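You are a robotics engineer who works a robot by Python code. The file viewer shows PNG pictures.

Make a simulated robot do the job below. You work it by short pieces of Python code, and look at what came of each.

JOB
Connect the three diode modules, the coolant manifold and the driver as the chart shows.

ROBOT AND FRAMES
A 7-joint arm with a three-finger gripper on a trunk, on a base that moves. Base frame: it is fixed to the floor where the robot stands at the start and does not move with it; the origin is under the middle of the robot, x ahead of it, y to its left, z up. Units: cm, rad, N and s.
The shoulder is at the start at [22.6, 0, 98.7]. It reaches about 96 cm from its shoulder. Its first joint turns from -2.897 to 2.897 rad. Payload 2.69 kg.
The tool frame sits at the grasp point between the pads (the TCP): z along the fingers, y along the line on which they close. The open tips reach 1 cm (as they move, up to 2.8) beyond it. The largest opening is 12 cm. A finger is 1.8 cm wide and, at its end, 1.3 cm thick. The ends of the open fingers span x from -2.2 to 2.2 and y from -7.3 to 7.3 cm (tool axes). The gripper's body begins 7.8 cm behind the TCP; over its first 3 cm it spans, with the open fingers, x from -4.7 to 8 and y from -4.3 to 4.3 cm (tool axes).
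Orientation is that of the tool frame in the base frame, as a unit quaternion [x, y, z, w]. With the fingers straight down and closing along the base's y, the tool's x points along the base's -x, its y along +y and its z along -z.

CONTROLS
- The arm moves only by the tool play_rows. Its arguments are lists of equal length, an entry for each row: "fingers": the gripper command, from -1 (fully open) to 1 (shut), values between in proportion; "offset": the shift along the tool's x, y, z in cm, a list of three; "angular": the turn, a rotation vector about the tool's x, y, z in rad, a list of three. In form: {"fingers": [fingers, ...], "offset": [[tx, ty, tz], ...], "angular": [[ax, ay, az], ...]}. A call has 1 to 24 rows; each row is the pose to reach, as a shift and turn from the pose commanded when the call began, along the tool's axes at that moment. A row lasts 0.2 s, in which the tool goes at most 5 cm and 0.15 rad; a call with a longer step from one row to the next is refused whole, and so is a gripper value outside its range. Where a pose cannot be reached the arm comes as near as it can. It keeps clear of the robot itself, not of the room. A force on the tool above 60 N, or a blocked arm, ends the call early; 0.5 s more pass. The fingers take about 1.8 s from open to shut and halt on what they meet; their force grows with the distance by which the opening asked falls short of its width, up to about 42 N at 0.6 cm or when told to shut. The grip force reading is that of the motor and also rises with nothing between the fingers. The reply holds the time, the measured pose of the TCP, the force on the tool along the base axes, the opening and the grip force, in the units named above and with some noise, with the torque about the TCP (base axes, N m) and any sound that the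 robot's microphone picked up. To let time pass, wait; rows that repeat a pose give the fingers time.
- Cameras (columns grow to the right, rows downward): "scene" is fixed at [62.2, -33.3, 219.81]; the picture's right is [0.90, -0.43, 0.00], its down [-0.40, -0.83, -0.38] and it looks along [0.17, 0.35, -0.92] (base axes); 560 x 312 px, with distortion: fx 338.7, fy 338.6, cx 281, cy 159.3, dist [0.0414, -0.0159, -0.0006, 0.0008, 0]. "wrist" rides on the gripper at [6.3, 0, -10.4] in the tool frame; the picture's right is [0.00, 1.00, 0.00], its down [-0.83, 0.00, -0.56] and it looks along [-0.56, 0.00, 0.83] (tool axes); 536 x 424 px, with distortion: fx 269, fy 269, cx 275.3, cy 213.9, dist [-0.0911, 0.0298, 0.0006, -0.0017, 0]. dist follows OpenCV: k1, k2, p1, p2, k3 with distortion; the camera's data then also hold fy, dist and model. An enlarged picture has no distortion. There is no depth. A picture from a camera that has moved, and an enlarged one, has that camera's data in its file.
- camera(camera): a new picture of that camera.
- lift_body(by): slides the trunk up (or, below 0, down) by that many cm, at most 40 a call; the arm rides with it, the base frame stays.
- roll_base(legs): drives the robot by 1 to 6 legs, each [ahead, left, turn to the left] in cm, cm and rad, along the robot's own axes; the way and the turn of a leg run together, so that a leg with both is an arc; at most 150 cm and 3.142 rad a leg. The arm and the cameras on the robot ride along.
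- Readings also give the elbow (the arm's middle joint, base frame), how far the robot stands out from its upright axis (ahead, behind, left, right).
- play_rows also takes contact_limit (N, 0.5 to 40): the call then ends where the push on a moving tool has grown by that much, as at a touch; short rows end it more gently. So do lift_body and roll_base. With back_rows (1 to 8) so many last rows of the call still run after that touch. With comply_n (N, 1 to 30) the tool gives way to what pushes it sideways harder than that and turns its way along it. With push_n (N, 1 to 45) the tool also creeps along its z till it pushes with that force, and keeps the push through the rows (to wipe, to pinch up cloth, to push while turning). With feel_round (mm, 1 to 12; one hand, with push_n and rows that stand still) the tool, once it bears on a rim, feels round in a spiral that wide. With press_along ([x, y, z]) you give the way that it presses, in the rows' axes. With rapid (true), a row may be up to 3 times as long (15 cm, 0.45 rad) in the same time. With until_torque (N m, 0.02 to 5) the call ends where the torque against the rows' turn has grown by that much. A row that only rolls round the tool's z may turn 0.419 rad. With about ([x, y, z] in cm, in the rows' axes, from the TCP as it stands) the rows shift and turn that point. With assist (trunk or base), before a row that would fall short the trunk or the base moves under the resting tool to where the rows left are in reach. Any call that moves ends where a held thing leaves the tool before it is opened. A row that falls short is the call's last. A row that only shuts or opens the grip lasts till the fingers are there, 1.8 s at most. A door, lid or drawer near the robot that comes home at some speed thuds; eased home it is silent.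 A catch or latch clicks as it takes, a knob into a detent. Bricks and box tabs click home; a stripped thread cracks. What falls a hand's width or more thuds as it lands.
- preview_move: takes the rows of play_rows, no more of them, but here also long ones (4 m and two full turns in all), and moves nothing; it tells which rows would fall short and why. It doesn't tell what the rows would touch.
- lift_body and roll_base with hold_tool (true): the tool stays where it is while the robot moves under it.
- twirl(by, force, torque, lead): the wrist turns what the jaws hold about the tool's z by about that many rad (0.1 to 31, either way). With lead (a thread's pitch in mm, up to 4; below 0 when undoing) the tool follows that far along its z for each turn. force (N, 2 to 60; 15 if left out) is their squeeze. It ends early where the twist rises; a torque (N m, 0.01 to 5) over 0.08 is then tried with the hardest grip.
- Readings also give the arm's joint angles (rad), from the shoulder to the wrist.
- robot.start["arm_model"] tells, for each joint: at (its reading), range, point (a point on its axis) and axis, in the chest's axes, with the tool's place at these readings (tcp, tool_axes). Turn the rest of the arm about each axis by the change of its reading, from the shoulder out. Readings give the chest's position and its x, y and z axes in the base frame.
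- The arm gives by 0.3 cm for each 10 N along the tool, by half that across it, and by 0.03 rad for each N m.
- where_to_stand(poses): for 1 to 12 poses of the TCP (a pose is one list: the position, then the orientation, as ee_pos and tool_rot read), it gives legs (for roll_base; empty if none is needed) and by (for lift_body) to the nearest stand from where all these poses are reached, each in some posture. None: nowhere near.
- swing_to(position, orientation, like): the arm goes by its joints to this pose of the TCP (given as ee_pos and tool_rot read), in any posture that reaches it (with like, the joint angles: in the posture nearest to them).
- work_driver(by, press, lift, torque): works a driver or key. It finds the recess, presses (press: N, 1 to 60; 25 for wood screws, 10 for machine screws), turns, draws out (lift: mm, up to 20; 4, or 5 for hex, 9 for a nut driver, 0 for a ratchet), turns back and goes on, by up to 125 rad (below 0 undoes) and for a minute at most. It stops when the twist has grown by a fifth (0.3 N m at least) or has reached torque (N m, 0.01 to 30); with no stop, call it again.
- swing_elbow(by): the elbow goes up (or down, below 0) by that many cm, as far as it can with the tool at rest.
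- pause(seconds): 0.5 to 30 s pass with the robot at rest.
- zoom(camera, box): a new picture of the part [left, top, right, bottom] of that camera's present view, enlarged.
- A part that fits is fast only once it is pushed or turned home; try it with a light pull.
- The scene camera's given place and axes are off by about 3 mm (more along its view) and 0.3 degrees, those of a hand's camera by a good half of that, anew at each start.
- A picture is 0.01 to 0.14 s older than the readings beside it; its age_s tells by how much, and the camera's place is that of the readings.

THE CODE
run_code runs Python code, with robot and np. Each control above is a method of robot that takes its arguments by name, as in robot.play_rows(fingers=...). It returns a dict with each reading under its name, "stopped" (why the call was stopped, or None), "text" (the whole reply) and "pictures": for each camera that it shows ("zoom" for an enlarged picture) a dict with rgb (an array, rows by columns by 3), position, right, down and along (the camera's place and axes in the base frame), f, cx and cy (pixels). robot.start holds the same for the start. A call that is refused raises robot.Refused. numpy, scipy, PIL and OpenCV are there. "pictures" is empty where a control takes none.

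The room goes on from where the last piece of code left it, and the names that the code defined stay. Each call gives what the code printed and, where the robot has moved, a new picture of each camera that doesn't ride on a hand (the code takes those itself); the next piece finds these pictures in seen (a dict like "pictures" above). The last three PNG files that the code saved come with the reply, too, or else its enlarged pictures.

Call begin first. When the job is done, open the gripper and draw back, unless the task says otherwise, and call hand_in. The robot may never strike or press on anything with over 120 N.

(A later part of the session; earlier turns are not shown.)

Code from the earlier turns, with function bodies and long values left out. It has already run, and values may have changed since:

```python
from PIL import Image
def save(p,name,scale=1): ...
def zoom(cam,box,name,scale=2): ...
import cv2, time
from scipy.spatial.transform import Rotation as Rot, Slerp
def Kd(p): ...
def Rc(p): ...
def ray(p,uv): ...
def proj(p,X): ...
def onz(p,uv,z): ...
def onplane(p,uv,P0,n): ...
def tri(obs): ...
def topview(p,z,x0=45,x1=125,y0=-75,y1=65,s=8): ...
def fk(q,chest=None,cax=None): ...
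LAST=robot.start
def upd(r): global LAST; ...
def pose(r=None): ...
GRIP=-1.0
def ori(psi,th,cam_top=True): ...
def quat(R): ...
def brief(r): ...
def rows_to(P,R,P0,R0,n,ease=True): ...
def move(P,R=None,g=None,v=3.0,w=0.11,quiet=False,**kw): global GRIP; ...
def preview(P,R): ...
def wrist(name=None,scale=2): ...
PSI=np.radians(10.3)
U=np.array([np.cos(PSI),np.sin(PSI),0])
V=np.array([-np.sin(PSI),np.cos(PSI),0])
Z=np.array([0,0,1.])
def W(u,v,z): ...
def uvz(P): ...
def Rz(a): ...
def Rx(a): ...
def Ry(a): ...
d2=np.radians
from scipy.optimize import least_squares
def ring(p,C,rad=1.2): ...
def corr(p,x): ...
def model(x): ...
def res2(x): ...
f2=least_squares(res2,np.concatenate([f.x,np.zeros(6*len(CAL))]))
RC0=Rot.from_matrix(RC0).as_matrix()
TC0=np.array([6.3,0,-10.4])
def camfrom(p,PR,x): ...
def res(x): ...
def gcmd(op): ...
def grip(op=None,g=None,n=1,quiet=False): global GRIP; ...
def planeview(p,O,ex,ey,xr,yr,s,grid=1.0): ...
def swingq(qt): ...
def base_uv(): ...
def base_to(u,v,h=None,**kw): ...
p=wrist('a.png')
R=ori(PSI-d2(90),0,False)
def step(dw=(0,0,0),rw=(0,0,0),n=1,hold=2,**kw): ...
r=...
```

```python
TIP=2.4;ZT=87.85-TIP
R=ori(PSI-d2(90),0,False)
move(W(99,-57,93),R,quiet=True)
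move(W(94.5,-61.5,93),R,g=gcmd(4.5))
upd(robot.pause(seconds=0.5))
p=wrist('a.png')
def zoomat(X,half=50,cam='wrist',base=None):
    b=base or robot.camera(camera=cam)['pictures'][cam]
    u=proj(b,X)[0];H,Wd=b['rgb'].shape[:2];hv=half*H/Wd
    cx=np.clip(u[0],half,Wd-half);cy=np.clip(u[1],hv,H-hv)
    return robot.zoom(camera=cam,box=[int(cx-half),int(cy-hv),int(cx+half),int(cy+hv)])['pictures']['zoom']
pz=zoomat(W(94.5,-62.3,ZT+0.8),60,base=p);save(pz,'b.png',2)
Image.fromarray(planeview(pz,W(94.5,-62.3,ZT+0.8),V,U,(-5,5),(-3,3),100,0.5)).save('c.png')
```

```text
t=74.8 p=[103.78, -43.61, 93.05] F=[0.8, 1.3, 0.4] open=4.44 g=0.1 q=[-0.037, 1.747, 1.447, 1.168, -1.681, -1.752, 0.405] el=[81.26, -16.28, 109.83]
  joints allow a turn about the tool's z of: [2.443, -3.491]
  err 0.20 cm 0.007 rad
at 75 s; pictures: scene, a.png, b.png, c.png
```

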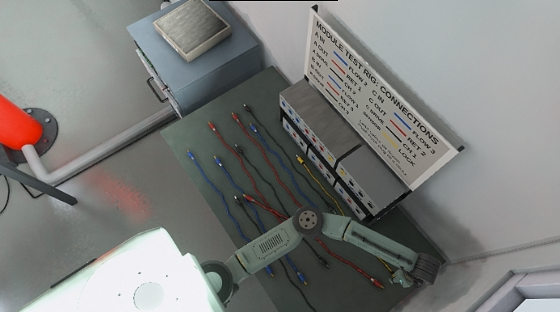

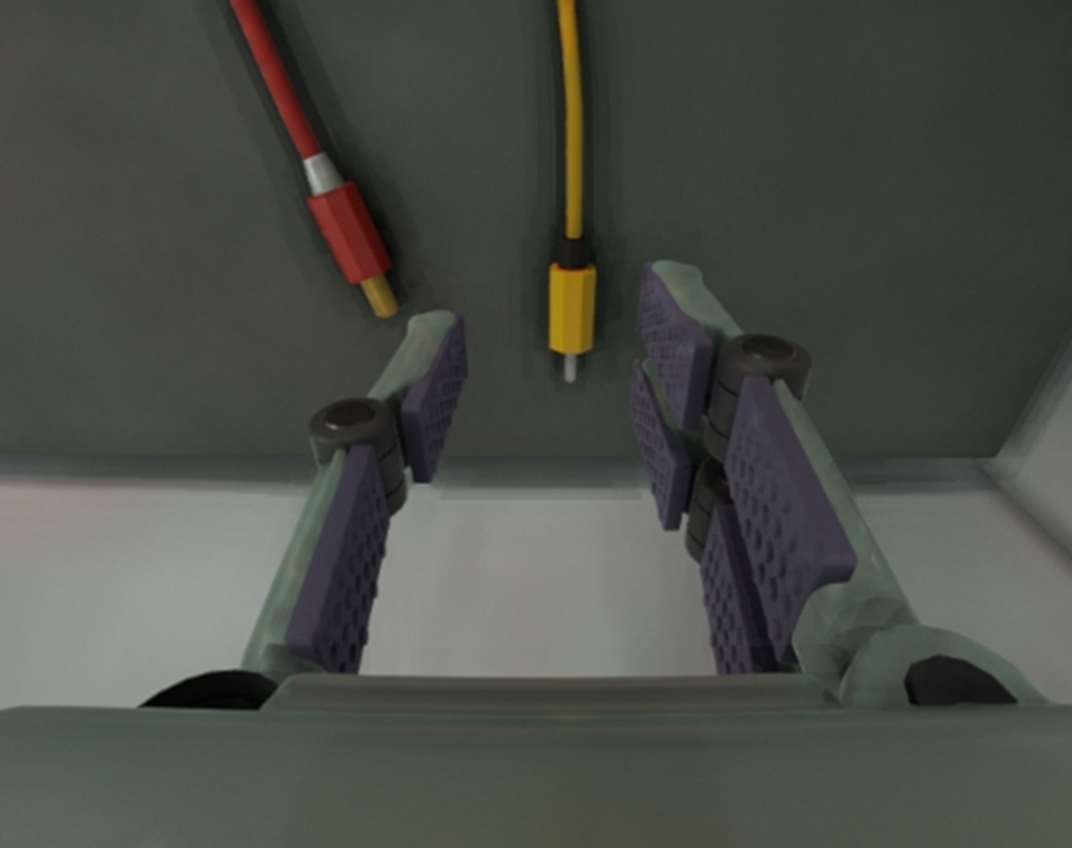

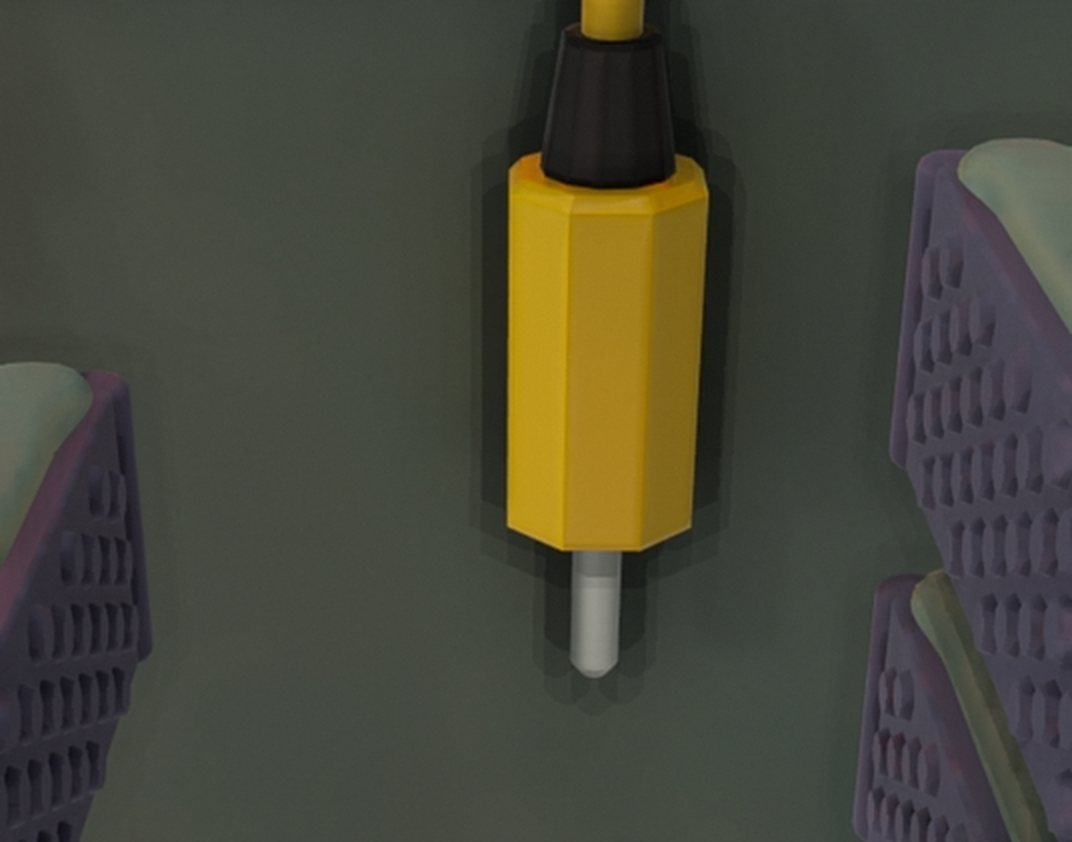

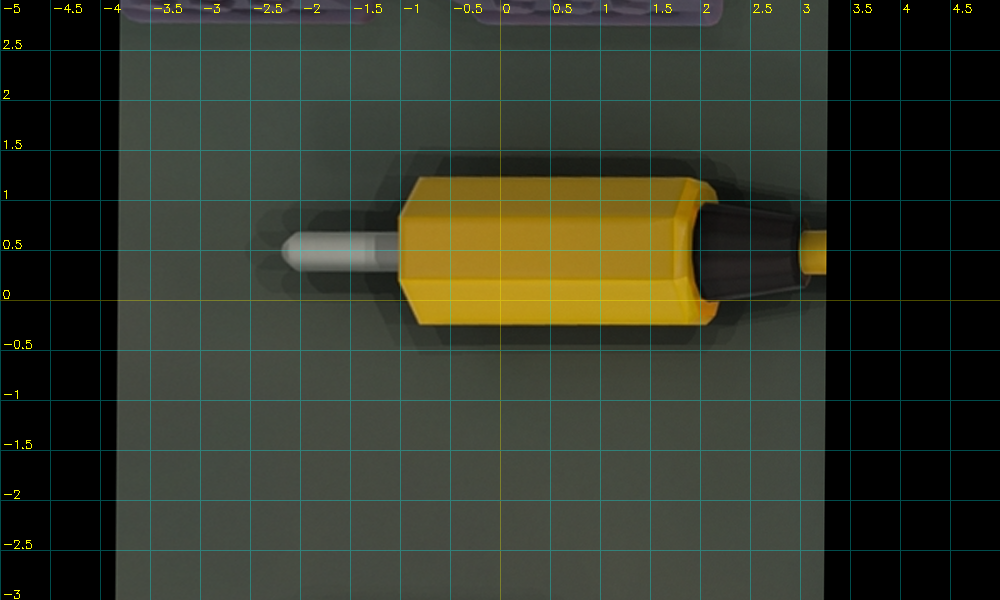

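```python
from scipy.spatial import ConvexHull
DIM={'yellow':dict(a=0.725,rp=0.2,L=1.5,B=2.8),'red':dict(a=0.8,rp=0.4,L=1.5,B=2.8),'blue':dict(a=0.8,rp=0.4,L=1.5,B=2.8),'black':dict(a=0.75,rp=0.3,L=1.5,B=2.8)}
def plugparts(d):
    an=np.pi/8+np.arange(8)*np.pi/4;rc=d['a']/np.cos(np.pi/8);a2=np.arange(24)*np.pi/12
    rg=lambda s,r,a:np.stack([np.full(len(a),s),r*np.cos(a),r*np.sin(a)],1)
    body=np.vstack([rg(0,rc,an),rg(-d['B']+0.13,rc,an),rg(-d['B'],rc-0.12,an)])
    ch=d.get('ch',0.13)
    pin=np.vstack([rg(0,d['rp'],a2),rg(d['L']-ch,d['rp'],a2),rg(d['L'],d['rp']-ch,a2)])
    fer=np.vstack([rg(-d['B'],d['a']*0.7,a2),rg(-d['B']-1.2,d['a']*0.5,a2)])
    return [body,pin,fer]
def contour(p,O,R,d,ds=4):
    parts=plugparts(d);uvs=[proj(p,O+x@R.T) for x in parts];hs=[ConvexHull(u) for u in uvs];out=[]
    for k in (0,1):
        vs=hs[k].vertices
        for i,j in zip(vs,np.roll(vs,-1)):
            e=uvs[k][j]-uvs[k][i];l=np.linalg.norm(e)
            if l<0.5: continue
            n=np.array([e[1],-e[0]])/l;m=max(1,int(l/ds))
            for t in (np.arange(m)+0.5)/m:
                u=uvs[k][i]+t*e
                if k==0 and np.all(hs[2].equations@np.append(u,1)<2): continue
                if k==1 and np.all(hs[0].equations@np.append(u,1)<2): continue
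                out.append((k,i,j,t,u[0],u[1],n[0],n[1],l/m/ds))
    return np.array(out)
def cpts(c,d):
    parts=plugparts(d);return np.array([parts[int(k)][int(i)]*(1-t)+parts[int(k)][int(j)]*t for k,i,j,t in c[:,:4]])
def feat(p,s):
    im=np.sqrt(p['rgb'].astype(np.float32)/255);L=im.mean(2,keepdims=True)
    return cv2.GaussianBlur(np.concatenate([L,(im-L)*2.0],2),(0,0),s)
def samp(F,uv):
    uv=uv.astype(np.float32);sh=uv.shape[:-1];uv=uv.reshape(-1,sh[-1],2)
    return cv2.remap(F,uv[...,0],uv[...,1],cv2.INTER_LINEAR,borderMode=cv2.BORDER_REPLICATE).reshape(sh+(F.shape[2],))
def fitedges(p,posef,x0,sig,d,ws=(12,8,5,3,3),dimf=None):
    F=feat(p,1.0);x=np.array(x0,float);x0=x.copy();sig=np.array(sig,float)
    for w in ws:
        dd=dimf(x) if dimf else d
        O,R=posef(x);c=contour(p,O,R,dd);u=c[:,4:6];n=c[:,6:8]
        ts=np.arange(-w-1,w+1.01,0.5);pr=samp(F,u[:,None,:]+n[:,None,:]*ts[None,:,None])
        g=np.linalg.norm(pr[:,2:]-pr[:,:-2],axis=2);tt=ts[1:-1]
        gw=g*np.exp(-0.5*(tt/(w*1.0))**2);j=np.clip(gw.argmax(1),1,len(tt)-2);I=np.arange(len(j))
        a,b,cc=g[I,j-1],g[I,j],g[I,j+1];den=a-2*b+cc;sub=np.where(den<-1e-9,0.5*(a-cc)/np.minimum(den,-1e-9),0).clip(-1,1)
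        e=u+n*(tt[j]+0.5*sub)[:,None];wt=np.sqrt(np.clip(b/0.04,0,1)*c[:,8])*np.where(c[:,0]==1,1.3,1)
        X=cpts(c,dd)
        def rs(y):
            O,R=posef(y);XX=cpts(c,dimf(y)) if dimf else X
            r=np.sum((proj(p,O+XX@R.T)-e)*n,1);s=max(0.8,w/4)
            return np.concatenate([wt*np.sign(r)*s*np.sqrt(np.log1p((r/s)**2))*0.5,(y-x0)/sig])
        f=least_squares(rs,x,x_scale=sig);x=f.x
    O,R=posef(x);r=np.sum((proj(p,O+cpts(c,dimf(x) if dimf else d)@R.T)-e)*n,1)
    return x,float(np.mean((np.abs(r)<1.2)&(b>0.012)))
def overlay(p,O,R,d,scale=2,extra=()):
    im=cv2.resize(p['rgb'],None,fx=scale,fy=scale,interpolation=cv2.INTER_CUBIC)
    im=(255*(im/255.)**0.7).astype(np.uint8)
    for u in contour(p,O,R,d,6)[:,4:6]: cv2.circle(im,tuple(np.round((u+0.5)*scale-0.5).astype(int).tolist()),1,(0,255,0),-1)
    for X in extra:
        for u in proj(p,X): cv2.circle(im,tuple(np.round((u+0.5)*scale-0.5).astype(int).tolist()),1,(0,255,255),-1)
    return im
def coarse(p,O,psi,d,rng=1.5,arng=15):
    F=feat(p,2.5);best=(-1,)
    sc=p['f']/((O-p['position'])@p['along'])
    m=int(rng*sc);st=max(2,int(sc*0.07));sh=np.stack(np.meshgrid(np.arange(-m,m+1,st),np.arange(-m,m+1,st)),-1).reshape(-1,2)
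    for a in np.arange(-arng,arng+0.1,3):
        R=Rz(psi+d2(a));c=contour(p,O,R,d,6);u=c[None,:,4:6]+sh[:,None,:];n=c[None,:,6:8]
        g=np.linalg.norm(samp(F,u+2*n)-samp(F,u-2*n),axis=2)
        s=(np.sqrt(g)*c[:,8]*np.where(c[:,0]==1,2,1)).sum(1);i=s.argmax()
        if s[i]>best[0]: best=(s[i],a,sh[i])
    return onz(p,proj(p,O)[0]+best[2],O[2]),psi+d2(best[1])
def fit_table(p,O,psi,kind,rng=1.5,arng=15,free=False):
    d=DIM[kind];O=np.array(O,float);O[2]=ZT+d['a']
    O,psi=coarse(p,O,psi,d,rng,arng)
    pf=lambda x:(O+x[:3],Rz(psi+x[3])@Ry(x[4])@Rx(x[5]))
    if free:
        df=lambda x:dict(d,a=d['a']+x[6],rp=d['rp']+x[7],L=d['L']+x[8],B=d['B']+x[9])
        x,q=fitedges(p,pf,np.zeros(10),[1,1,0.01,0.3,0.003,0.02,.1,.1,.2,.2],d,dimf=df);d=df(x);print(d)
    else: x,q=fitedges(p,pf,np.zeros(6),[1,1,0.03,0.3,0.01,0.1],d)
    O,R=pf(x);print(kind,'face',uvz(O),'yaw(rel)',round(np.degrees(psi+x[3]-PSI),1),'pitch/roll',np.degrees(x[4:6]),'q',round(q,2))
    return O,R,d
t=time.time()
O,Rp,d=fit_table(pz,W(94.5,-63.5,0),PSI-d2(90),'yellow',free=True);i1=overlay(pz,O,Rp,d,1.5)
pz2=zoomat(W(88,-59.5,ZT+0.8),60,base=p)
O2,Rp2,d_=fit_table(pz2,W(88.5,-60.5,0),PSI-d2(65),'red',free=True);i2=overlay(pz2,O2,Rp2,d_,1.5)
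Image.fromarray(np.hstack([i1,i2])).save('a.png');print(time.time()-t)
```

```text
{'a': np.float64(0.7326078592023977), 'rp': np.float64(0.19837796047329836), 'L': np.float64(1.4935660446254226), 'B': np.float64(2.75975648053387)}
yellow face [ 94.99  -63.     86.175] yaw(rel) -89.9 pitch/roll [0.    0.101] q 1.0
{'a': np.float64(0.7050510546498183), 'rp': np.float64(0.38326165303749593), 'L': np.float64(1.4712605398495489), 'B': np.float64(2.764481019652293)}
red face [ 88.371 -60.471  86.25 ] yaw(rel) -73.2 pitch/roll [-0.005  0.258] q 0.98
4.3550865650177
at 75 s; pictures: a.png
```

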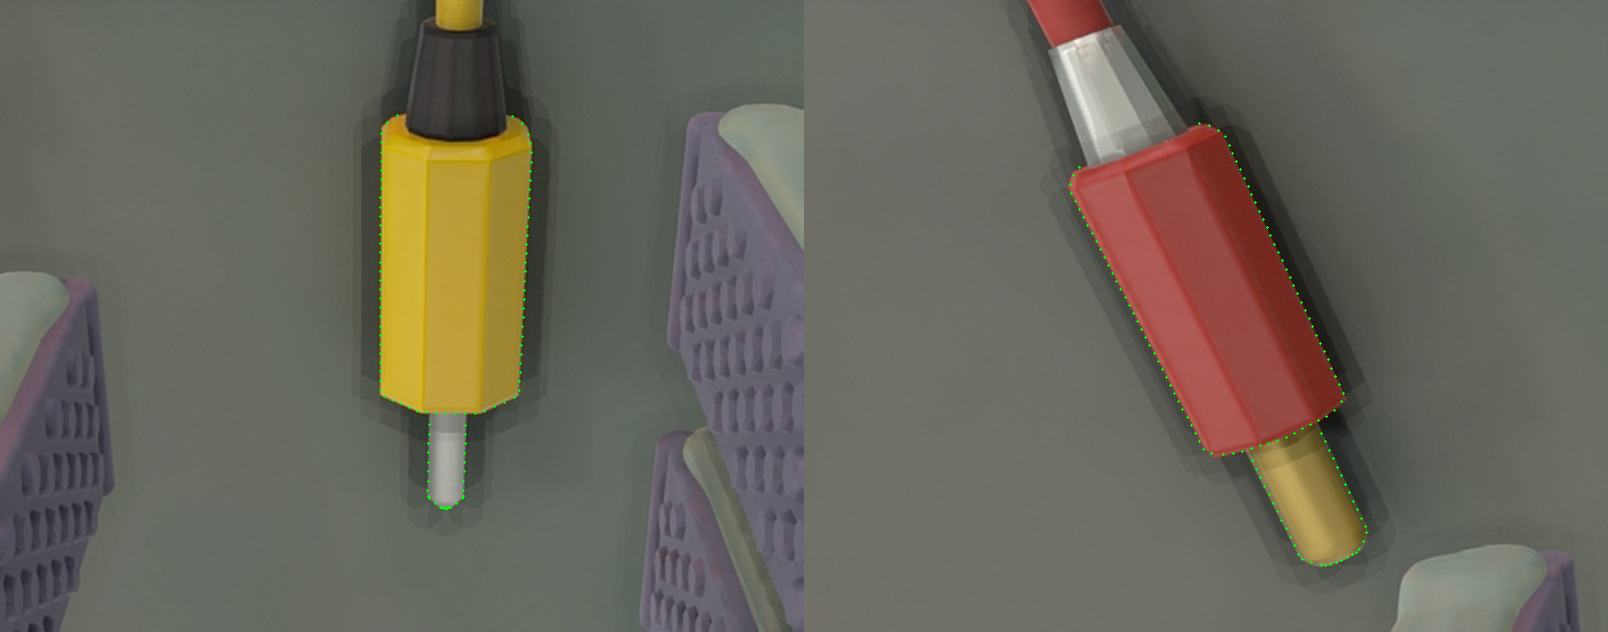

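```python
for k in DIM: DIM[k].update(a=0.735 if k=='yellow' else 0.725,B=2.78,L=1.49)
DIM['red']['rp']=DIM['blue']['rp']=0.39
def grasp_pose(O,psi,th,margin=0.05,dz=0.0):
    R=ori(psi,th,False);h=np.array([np.cos(psi),np.sin(psi),0])
    T=np.array([O[0],O[1],0])-h*(2.2*np.cos(th)+margin)+Z*(ZT+2.2*np.sin(th)+dz)
    return T-TIP*R[:,2],R
def fine(P,R,tol=0.1,atol=0.008,n=3):
    for i in range(n):
        P0,R0=pose();e=P-P0;w=Rot.from_matrix(R@R0.T).as_rotvec()
        if np.linalg.norm(e)<tol and np.linalg.norm(w)<atol: break
        step(e*0.7,w*0.6,n=max(1,int(np.ceil(np.linalg.norm(e)/2))),hold=1)
    P0,R0=pose();return uvz(P0-P)
psi=np.arctan2(Rp[1,0],Rp[0,0]);th=d2(13)
Pg,Rg=grasp_pose(O,psi,th)
move(Pg+Z*2.5,Rg,g=gcmd(3.0))
move(Pg+Z*0.5,Rg,v=0.7,quiet=True,contact_limit=4);print(fine(Pg+Z*0.5,Rg))
r=step((0,0,-1.0),n=7,hold=0,contact_limit=2.0);brief(r);print(uvz(pose()[0]-Pg))
p=wrist('a.png');pz=zoomat(O,70,base=p)
O1,Rp1,d=fit_table(pz,O,psi,'yellow',rng=0.5,arng=3);P,R=pose();print('in tool',R.T@(O1-P))
Image.fromarray(overlay(pz,O1,Rp1,d)).save('b.png')
```

```text
t=76.3 p=[104.25, -42.23, 90.68] F=[0.8, -0.7, 0.2] open=2.94 g=0.0 q=[-0.208, 1.649, 1.377, 1.333, -1.695, -1.569, 0.41] el=[80.33, -10.13, 106.23]
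  joints allow a turn about the tool's z of: [2.443, -3.491]
  err 0.13 cm 0.001 rad
[ 0.04  -0.066  0.047]
t=80.2 p=[104.19, -42.41, 88.26] F=[0.2, -0.1, -0.3] open=2.94 g=0.1 q=[-0.213, 1.609, 1.393, 1.354, -1.66, -1.545, 0.405] el=[80.35, -9.85, 104.74]
  STOPPED: stopped in row 7: the force on the tool changed by as much as was asked; the commanded pose now lies on the row's line, as far along as the tool got
  joints allow a turn about the tool's z of: [2.443, -3.665] | stopped in row 7: the force on the tool changed by as much as was asked; the commanded pose now lies on the row's line, as far along as the tool got
[-0.056 -0.09  -0.023]
yellow face [ 94.99  -62.897  86.132] yaw(rel) -89.9 pitch/roll [0.023 0.083] q 0.96
in tool [-1.998  0.057  2.644]
at 80 s; pictures: scene, a.png, b.png
```

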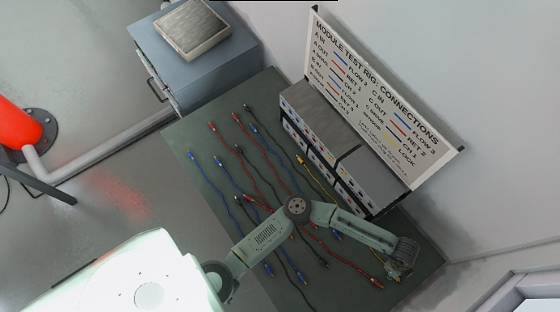

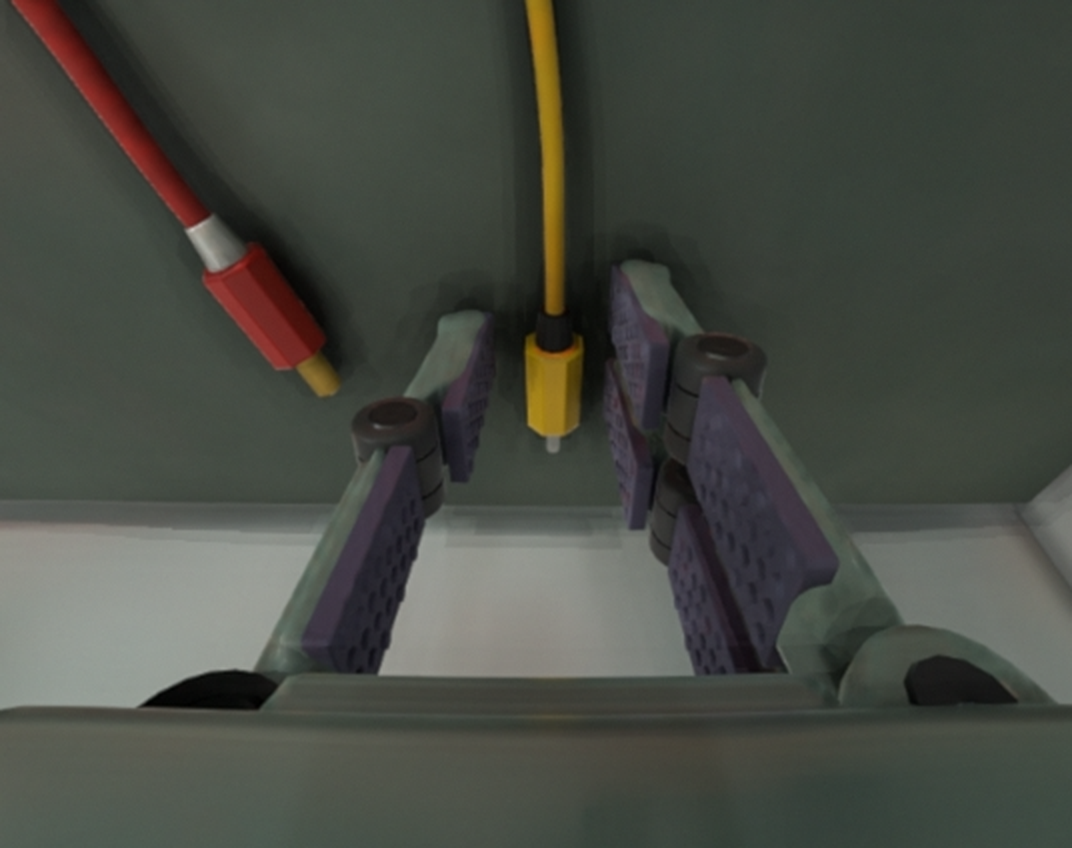

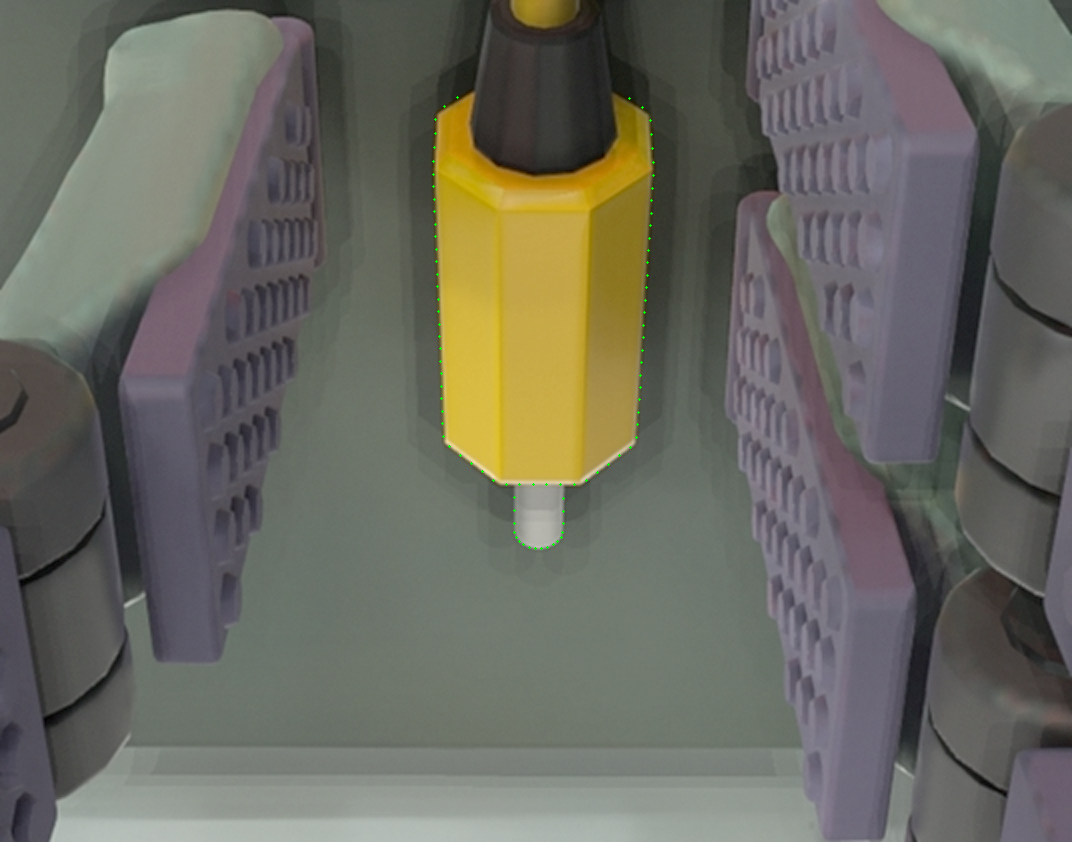

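```python
def toolcam(p):
    q=dict(p);q['position']=TC0.copy();q['right'],q['down'],q['along']=RC0.T;return q
def hand_zoom():
    return robot.zoom(camera='wrist',box=[205,140,345,250])['pictures']['zoom']
def hand_posef(th,O0):
    R0=np.array([[-np.cos(th),0,np.sin(th)],[0,-1,0],[-np.sin(th),0,-np.cos(th)]]).T
    R0[:,1]=np.cross(R0[:,2],R0[:,0])
    return lambda x:(O0+R0@x[:3],R0@Rz(x[3])@Ry(x[4])@Rx(x[5]))
def fit_hand(kind,th,O0=None,name=None,pz=None,sig=(0.4,0.2,0.25,0.06,0.08,0.15)):
    d=DIM[kind];pz=pz or hand_zoom();c=toolcam(pz)
    if O0 is None: O0=np.array([0,0,TIP])+2.2*np.cos(th)*np.array([-np.cos(th),0,np.sin(th)])+(d['a']-2.2*np.sin(th))*np.array([-np.sin(th),0,-np.cos(th)])
    pf=hand_posef(th,np.array(O0));best=None
    for dx in (0,-0.3,0.3):
        pf2=lambda x:pf(x+np.array([dx,0,0,0,0,0]))
        x,q=fitedges(c,pf2,np.zeros(6),sig,d,ws=(16,10,6,4,3))
        if best is None or q>best[0]: best=(q,x+np.array([dx,0,0,0,0,0]))
        if q>0.9: break
    q,x=best;O,R=pf(x);tip=O+R[:,0]*d['L']
    print('hand: face',O,'tip',tip,'lean',round(np.degrees(np.arctan2(R[2,0],-R[0,0])),1),'yaw',round(np.degrees(np.arcsin(R[1,0])),1),'roll',round(np.degrees(x[5]),1),'q',round(q,2))
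    im=overlay(c,O,R,d,1.5)
    if name: Image.fromarray(im).save(name)
    return O,R,q,im
O_,R_,q_,i0=fit_hand('yellow',th)
grip(g=1.0,n=2)
O_,R_,q_,i1=fit_hand('yellow',th)
r=step((0,0,5),n=5);brief(r)
O_,R_,q_,i2=fit_hand('yellow',th)
Image.fromarray(np.hstack([i1,i2])).save('a.png');wrist('b.png');
```

```text
hand: face [-2.186  0.076  2.86 ] tip [-3.641  0.068  3.18 ] lean 12.4 yaw -0.3 roll 0.3 q 0.96
t=81.4 p=[104.2, -42.41, 88.25] F=[-0.2, 0.0, 0.2] open=1.48 g=42.1 q=[-0.213, 1.609, 1.393, 1.354, -1.662, -1.545, 0.405] el=[80.35, -9.85, 104.74]
  mean force: [0.1, 0.02, 0.2] | joints allow a turn about the tool's z of: [2.443, -3.665]
hand: face [-2.245  0.008  2.913] tip [-3.699 -0.002  3.237] lean 12.6 yaw -0.4 roll 3.0 q 0.7
t=82.9 p=[104.23, -42.54, 93.46] F=[-0.4, -0.1, -0.8] open=1.48 g=41.5 q=[-0.187, 1.669, 1.328, 1.302, -1.696, -1.623, 0.412] el=[80.42, -10.59, 107.28]
  mean force: [0.11, -0.01, -0.14] | joints allow a turn about the tool's z of: [2.443, -3.665]
hand: face [-2.371 -0.006  3.133] tip [-3.831 -0.022  3.428] lean 11.4 yaw -0.6 roll 2.5 q 0.71
at 83 s; pictures: scene, a.png, b.png
```

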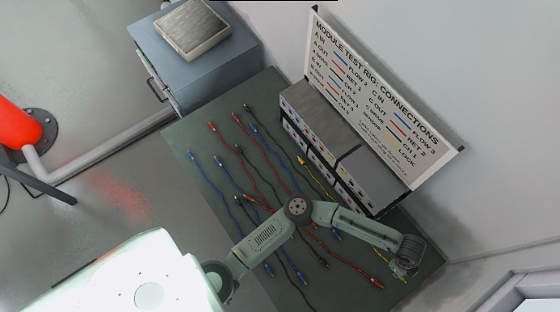

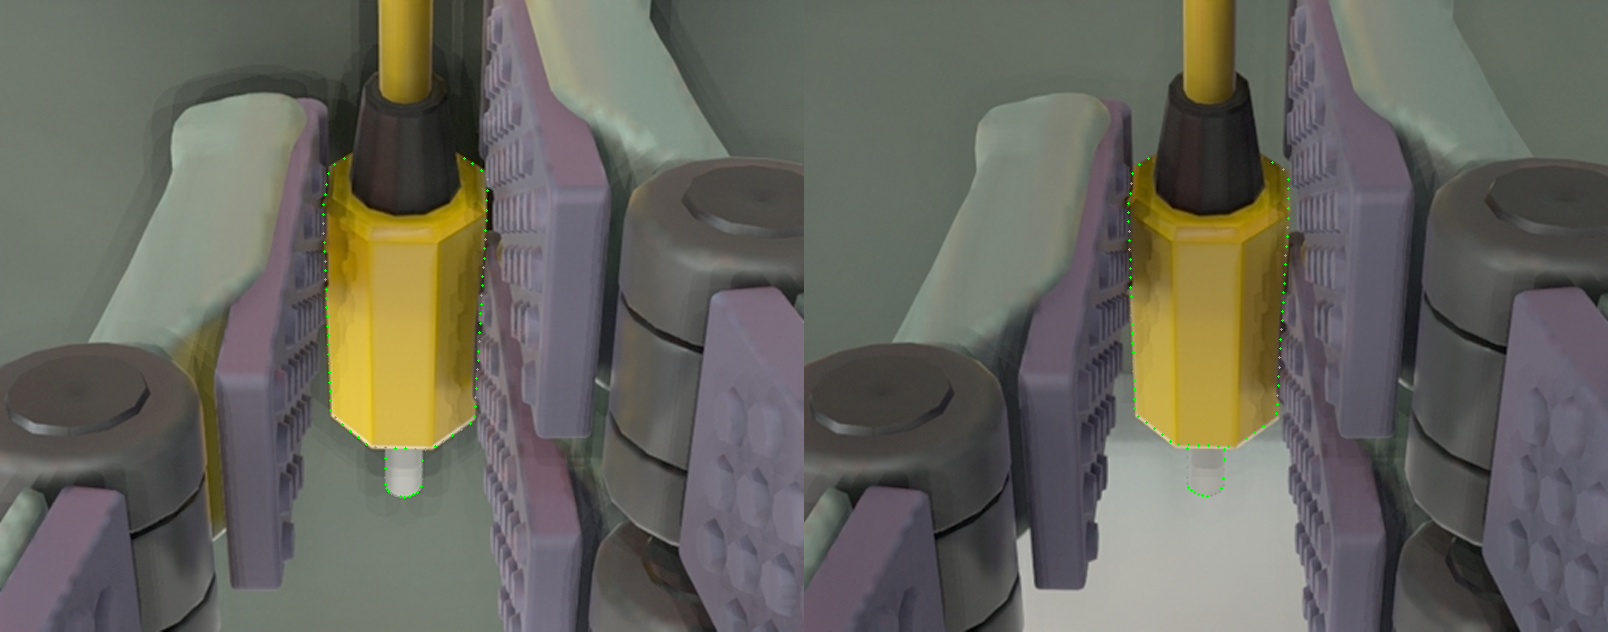

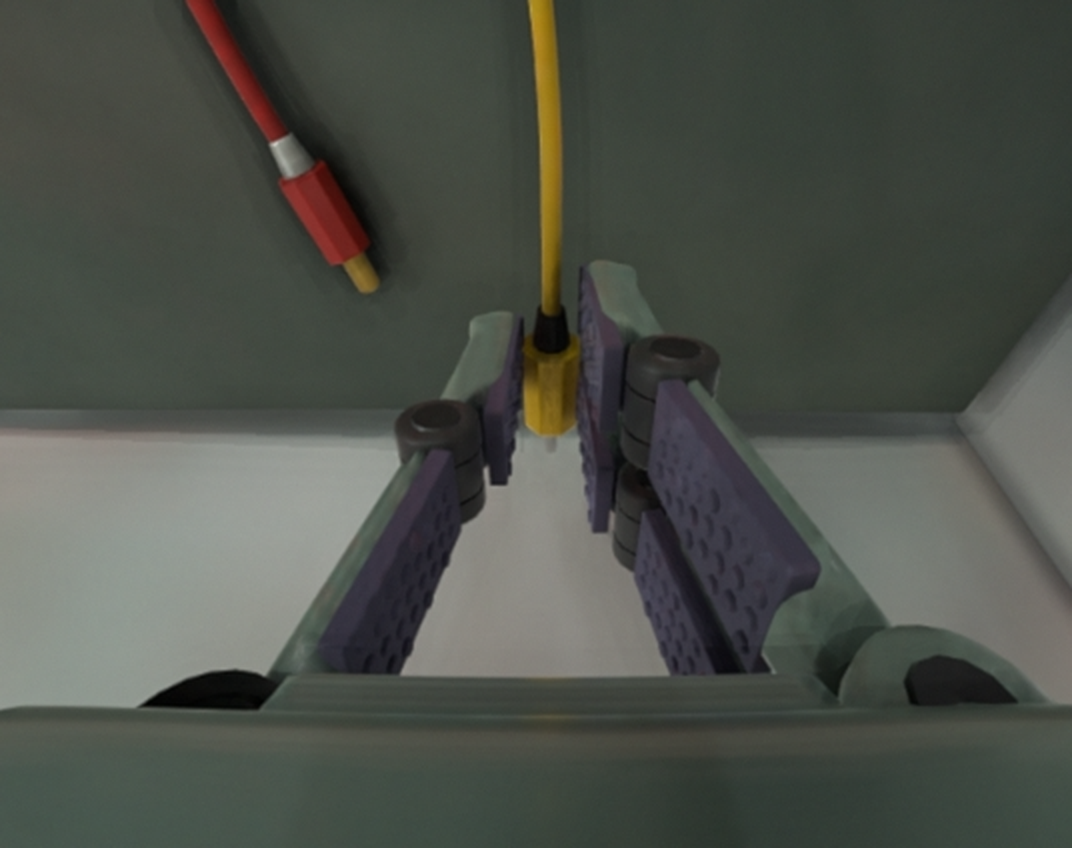

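```python
def RV(a): return Rot.from_rotvec(V*a).as_matrix()
def RU(a): return Rot.from_rotvec(U*a).as_matrix()
R0=pose()[1]
R1=RV(-d2(25))@R0;R2=RV(-d2(65))@R0
print(R2[:,2]@U,preview(W(96,-61,110),R1),preview(W(97,-61,130),R2))
move(W(96,-61,108),R1,v=2)
move(W(96,-61,120),RV(-d2(50))@R0,v=2)
zoom('scene',[270,150,460,312],'a.png');
```

```text
0.8827314608610703 every row is in reach every row is in reach
t=85.1 p=[105.34, -42.75, 107.87] F=[0.3, -0.2, 0.4] open=1.48 g=41.7 q=[-0.237, 1.916, 1.262, 1.445, -1.541, -1.559, 0.353] el=[78.2, -9.78, 115.86]
  joints allow a turn about the tool's z of: [2.618, -3.316]
  err 0.17 cm 0.005 rad
t=86.9 p=[105.09, -42.8, 119.92] F=[-0.1, -0.3, -0.3] open=1.48 g=42.2 q=[-0.229, 1.958, 1.087, 1.564, -1.168, -1.621, 0.351] el=[77.34, -10.2, 117.8]
  joints allow a turn about the tool's z of: [2.618, -3.665]
  err 0.29 cm 0.004 rad
at 87 s; pictures: scene, a.png
```

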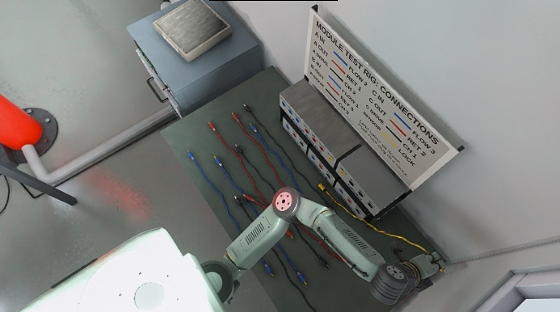

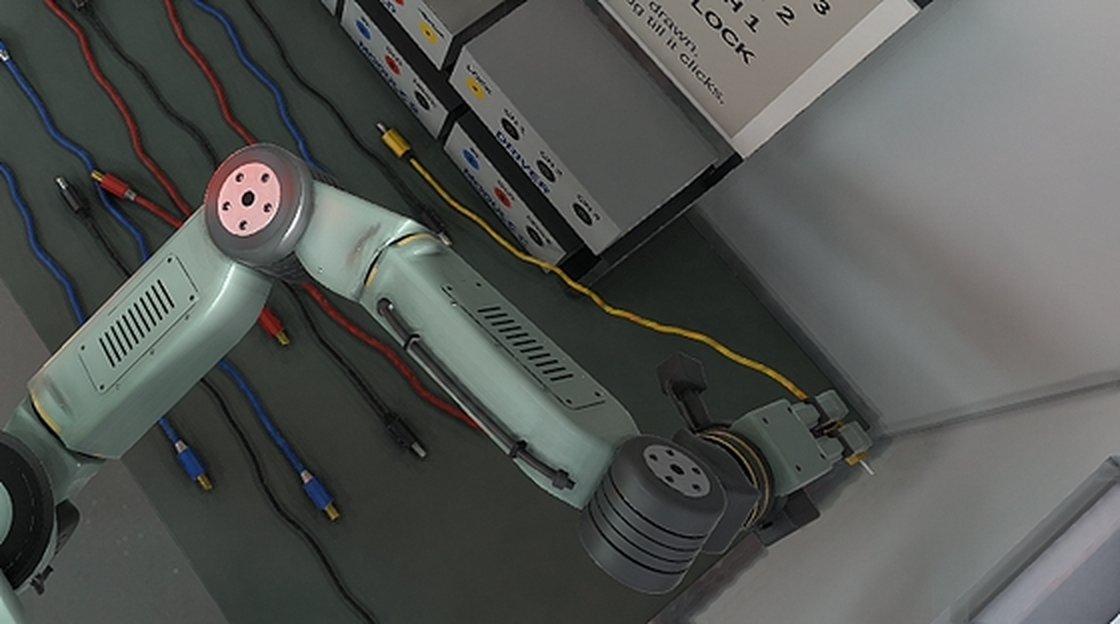

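```python
R3=RV(-d2(75))@R0
R3=RU(-d2(35))@R3
print('pin dir',uvz(-R3[:,0]),'z',uvz(R3[:,2]));print(preview(W(97,-61,138),R3))
move(W(97,-61,138),R3,v=1.5)
zoom('scene',[300,150,490,312],'a.png');wrist('b.png',1.5);
```

```text
pin dir [-0.218 -0.764  0.608] z [ 0.941 -0.33  -0.077]
every row is in reach
t=90.2 p=[106.51, -42.86, 138.01] F=[0.4, -1.5, -1.0] open=1.48 g=41.8 q=[-0.171, 1.92, 0.885, 1.557, -0.641, -1.428, 0.014] el=[77.93, -11.46, 116.9]
  joints allow a turn about the tool's z of: [3.142, -4.538]
  err 0.25 cm 0.004 rad
at 91 s; pictures: scene, a.png, b.png
```

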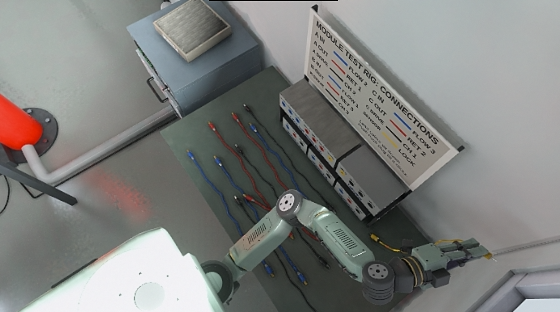

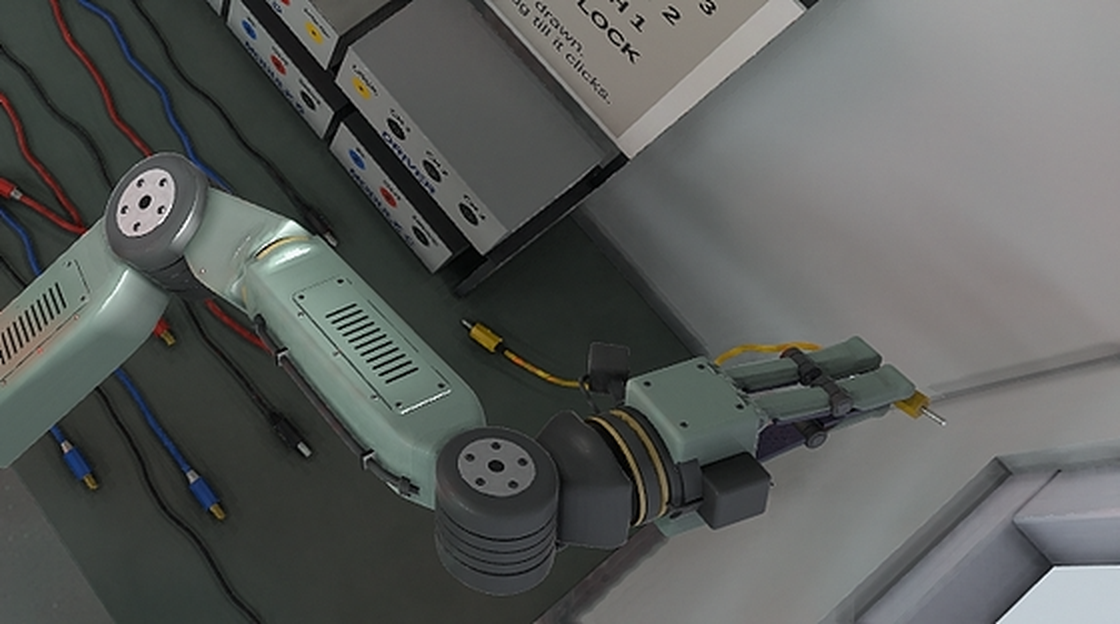

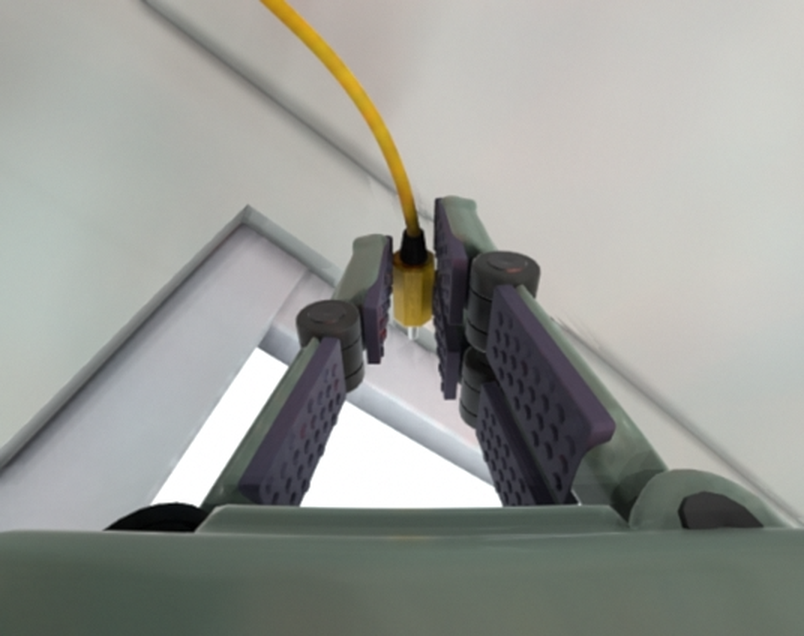

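```python
wps=[(W(101,-63,136),RU(-d2(20))@ori(PSI-d2(25),d2(80),False)),(W(106,-62,120),ori(PSI,d2(50),False)),(W(108,-58,104),RV(-d2(20))@ori(PSI+d2(50),d2(25),False))]
for P,R in wps: print(preview(P,R))
for P,R in wps:
    r=move(P,R,v=1.5,w=0.08,contact_limit=8)
    if r['stopped']: break
zoom('scene',[300,150,490,312],'a.png');wrist('b.png',1.5);
```

```text
every row is in reach
every row is in reach
every row is in reach
t=94.7 p=[110.88, -43.75, 136.03] F=[0.1, -0.4, -1.1] open=1.48 g=41.8 q=[0.037, 1.613, 0.611, 1.527, -0.382, -1.339, -0.878] el=[81.52, -17.17, 107.07]
  joints allow a turn about the tool's z of: [4.363, -3.491]
  err 0.30 cm 0.008 rad
t=101.8 p=[115.05, -42.03, 119.96] F=[-0.1, -0.1, -0.1] open=1.48 g=41.9 q=[0.206, 1.726, 0.778, 1.059, -0.436, -1.826, -0.785] el=[80.94, -23.83, 111.17]
  joints allow a turn about the tool's z of: [4.014, -2.793]
  err 0.33 cm 0.006 rad
t=108.9 p=[116.45, -37.85, 104.13] F=[-0.1, 0.5, -0.1] open=1.48 g=41.5 q=[0.283, 1.525, 0.777, 0.908, -0.197, -1.965, -1.56] el=[81.35, -26.95, 104.45]
  joints allow a turn about the tool's z of: [4.887, -1.745]
  err 0.24 cm 0.010 rad
at 109 s; pictures: scene, a.png, b.png
```

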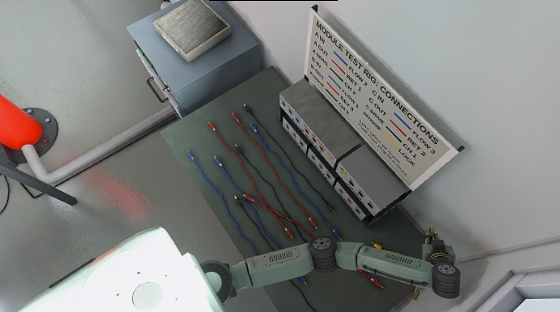

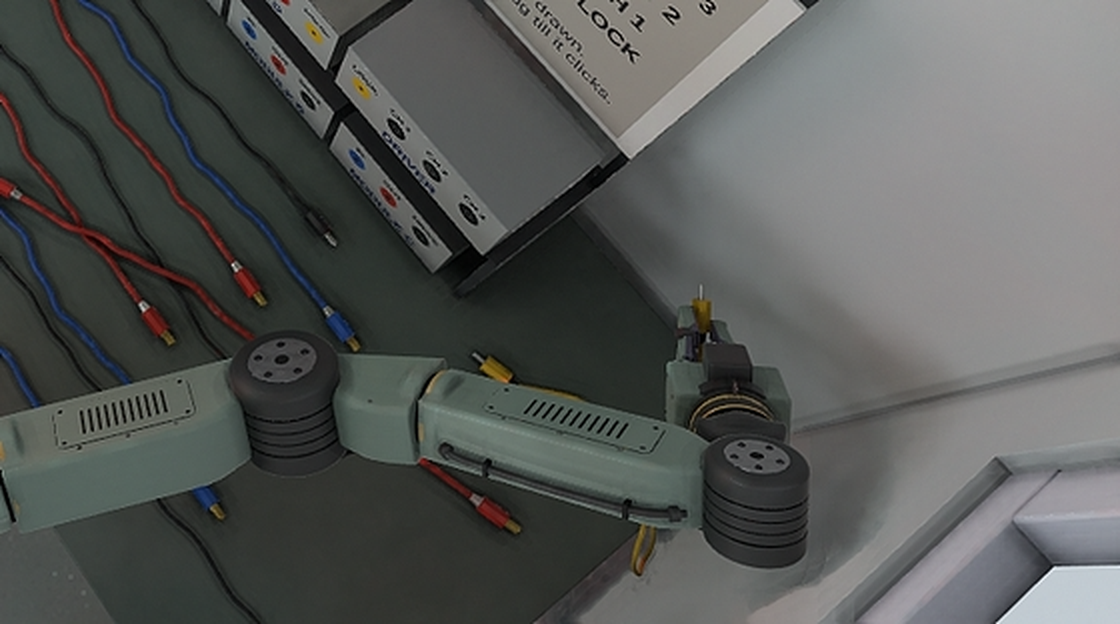

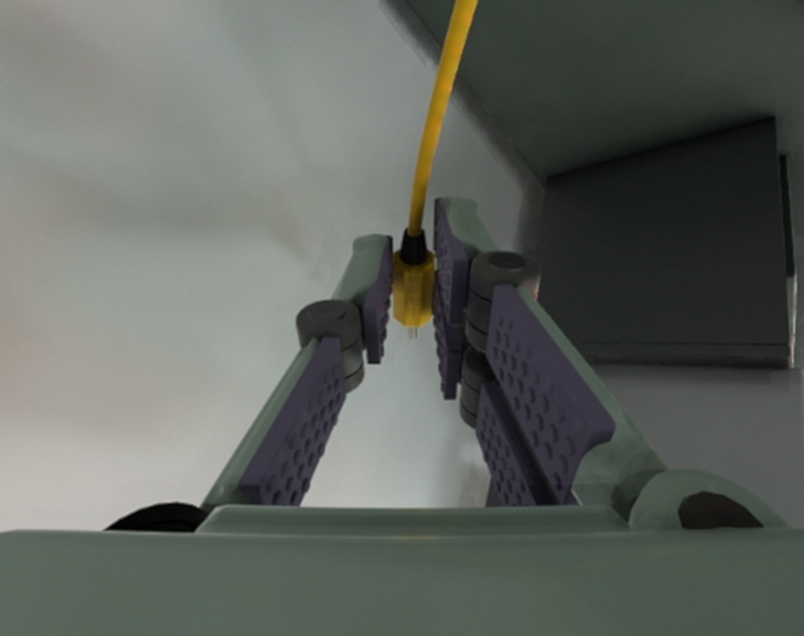

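```python
r=upd(robot.swing_elbow(by=5));brief(r)
Rf=RV(-d2(12))@ori(PSI+d2(75),d2(13),False)
print(preview(W(109,-52,89.5),Rf))
r=move(W(108.5,-52,95),Rf,v=1.2,w=0.08,contact_limit=8)
r=move(W(108.5,-52,88),Rf,v=0.5,contact_limit=3)
zoom('scene',[300,150,490,312],'a.png');wrist('b.png',1.5);
```

```text
t=110.2 p=[116.46, -37.82, 104.13] F=[0.1, -0.8, 0.9] open=1.48 g=41.5 q=[0.171, 1.705, 1.206, 0.902, -0.702, -1.874, -1.761] el=[81.44, -23.37, 109.36]
every row is in reach
t=114.9 p=[116.15, -31.99, 94.74] F=[0.0, -1.3, 0.5] open=1.48 g=41.8 q=[0.098, 1.559, 1.004, 0.794, -0.778, -1.918, -2.018] el=[81.91, -20.46, 104.9]
  joints allow a turn about the tool's z of: [5.061, -1.047]
  err 0.36 cm 0.006 rad
t=118.5 p=[115.99, -31.6, 88.55] F=[0.3, -0.3, 0.0] open=1.48 g=42.1 q=[0.044, 1.429, 1.025, 0.915, -0.745, -1.869, -2.073] el=[81.64, -18.43, 100.32]
  STOPPED: stopped in row 14: the force on the tool changed by as much as was asked; the commanded pose now lies on the row's line, as far along as the tool got
  joints allow a turn about the tool's z of: [5.236, -1.047] | stopped in row 14: the force on the tool changed by as much as was asked; the commanded pose now lies on the row's line, as far along as the tool got
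  err 0.58 cm 0.002 rad
at 119 s; pictures: scene, a.png, b.png
```

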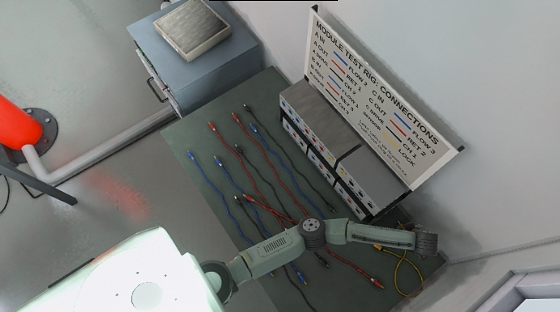

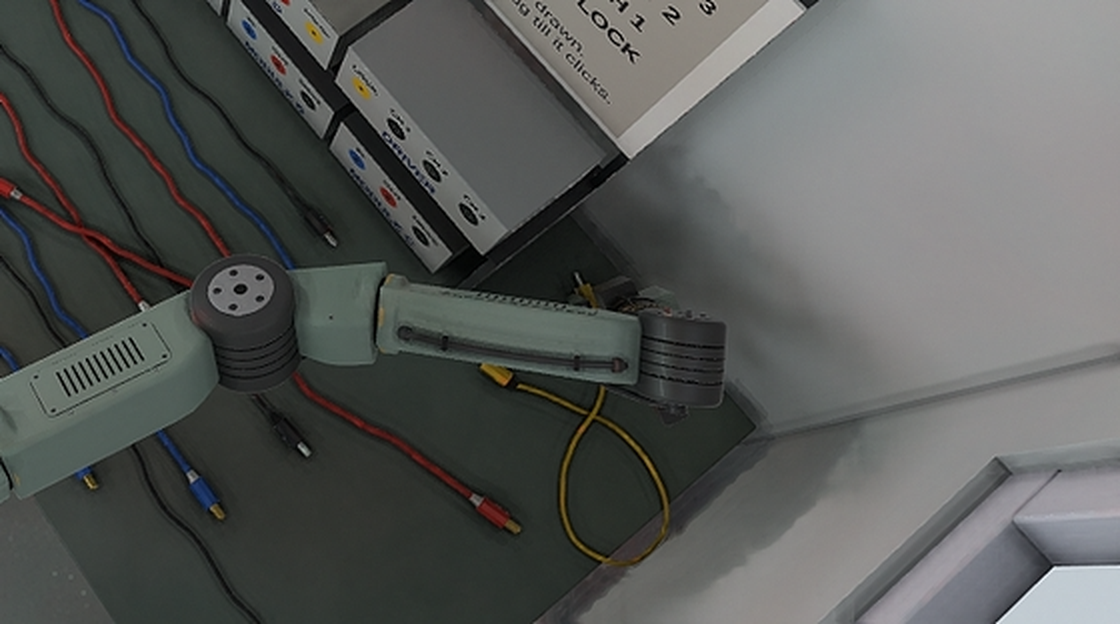

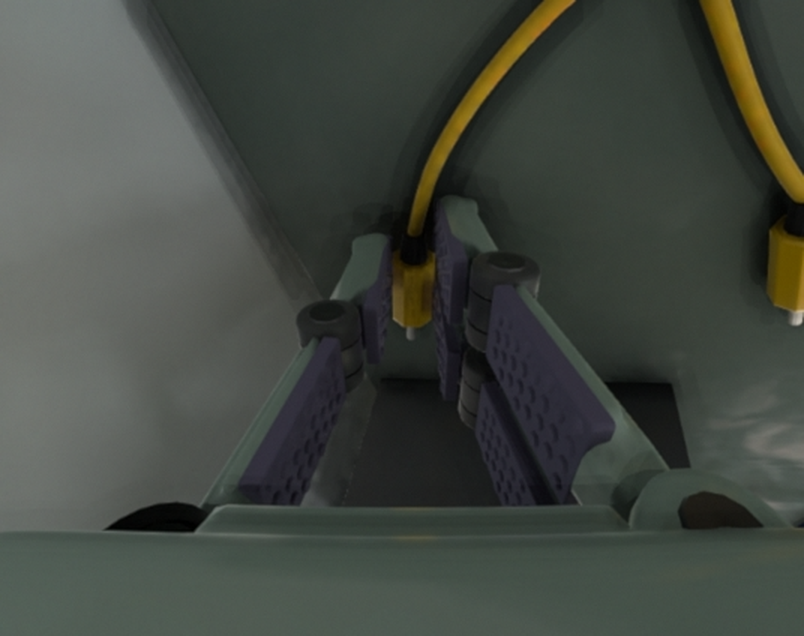

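```python
step((0,0,0.15),hold=1)
grip(2.2,n=2);grip(3.5,n=2)
wrist('b.png',1.5)
P,R=pose();move(P+Z*10-U*2,R,v=1.5,contact_limit=8)
move(W(92,-48,112),ori(PSI,d2(25),False),v=2.5,contact_limit=10)
r=move(W(75,-45,116),ori(PSI,d2(25),False))
zoom('scene',[300,150,490,312],'a.png');
```

```text
t=120.5 p=[115.92, -31.61, 88.58] F=[-0.7, -0.1, 0.0] open=2.14 g=0.1 q=[0.044, 1.431, 1.023, 0.913, -0.744, -1.869, -2.072] el=[81.78, -18.53, 100.65]
  mean force: [0.02, -0.07, 0.03] | joints allow a turn about the tool's z of: [5.236, -1.047]
t=121.3 p=[116.01, -31.47, 88.87] F=[1.4, -1.3, 2.2] open=3.49 g=0.0 q=[0.044, 1.433, 1.023, 0.913, -0.745, -1.871, -2.07] el=[81.78, -18.53, 100.65]
  mean force: [0.24, -0.17, 2.26] | joints allow a turn about the tool's z of: [5.236, -1.047]
t=126.3 p=[113.94, -31.97, 98.74] F=[-0.7, -0.2, 0.3] open=3.49 g=0.0 q=[0.059, 1.585, 0.981, 0.909, -0.812, -2.012, -2.059] el=[81.79, -19.14, 105.85]
  joints allow a turn about the tool's z of: [5.061, -0.873]
  err 0.22 cm 0.000 rad
t=135.5 p=[99.13, -30.9, 111.99] F=[-0.5, 0.4, -0.4] open=3.49 g=0.1 q=[-0.431, 1.909, 1.084, 1.639, -1.525, -1.89, -1.234] el=[75.24, -3.79, 117.12]
  joints allow a turn about the tool's z of: [4.189, -1.745]
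  err 0.13 cm 0.005 rad
t=137.2 p=[81.86, -30.76, 115.83] F=[-0.3, 0.0, 0.2] open=3.49 g=0.0 q=[-0.62, 2.039, 0.813, 2.014, -1.897, -1.981, -1.567] el=[69.7, -0.01, 121.93]
  joints allow a turn about the tool's z of: [4.538, -1.396]
  err 0.20 cm 0.006 rad
at 137 s; pictures: scene, b.png, a.png
```

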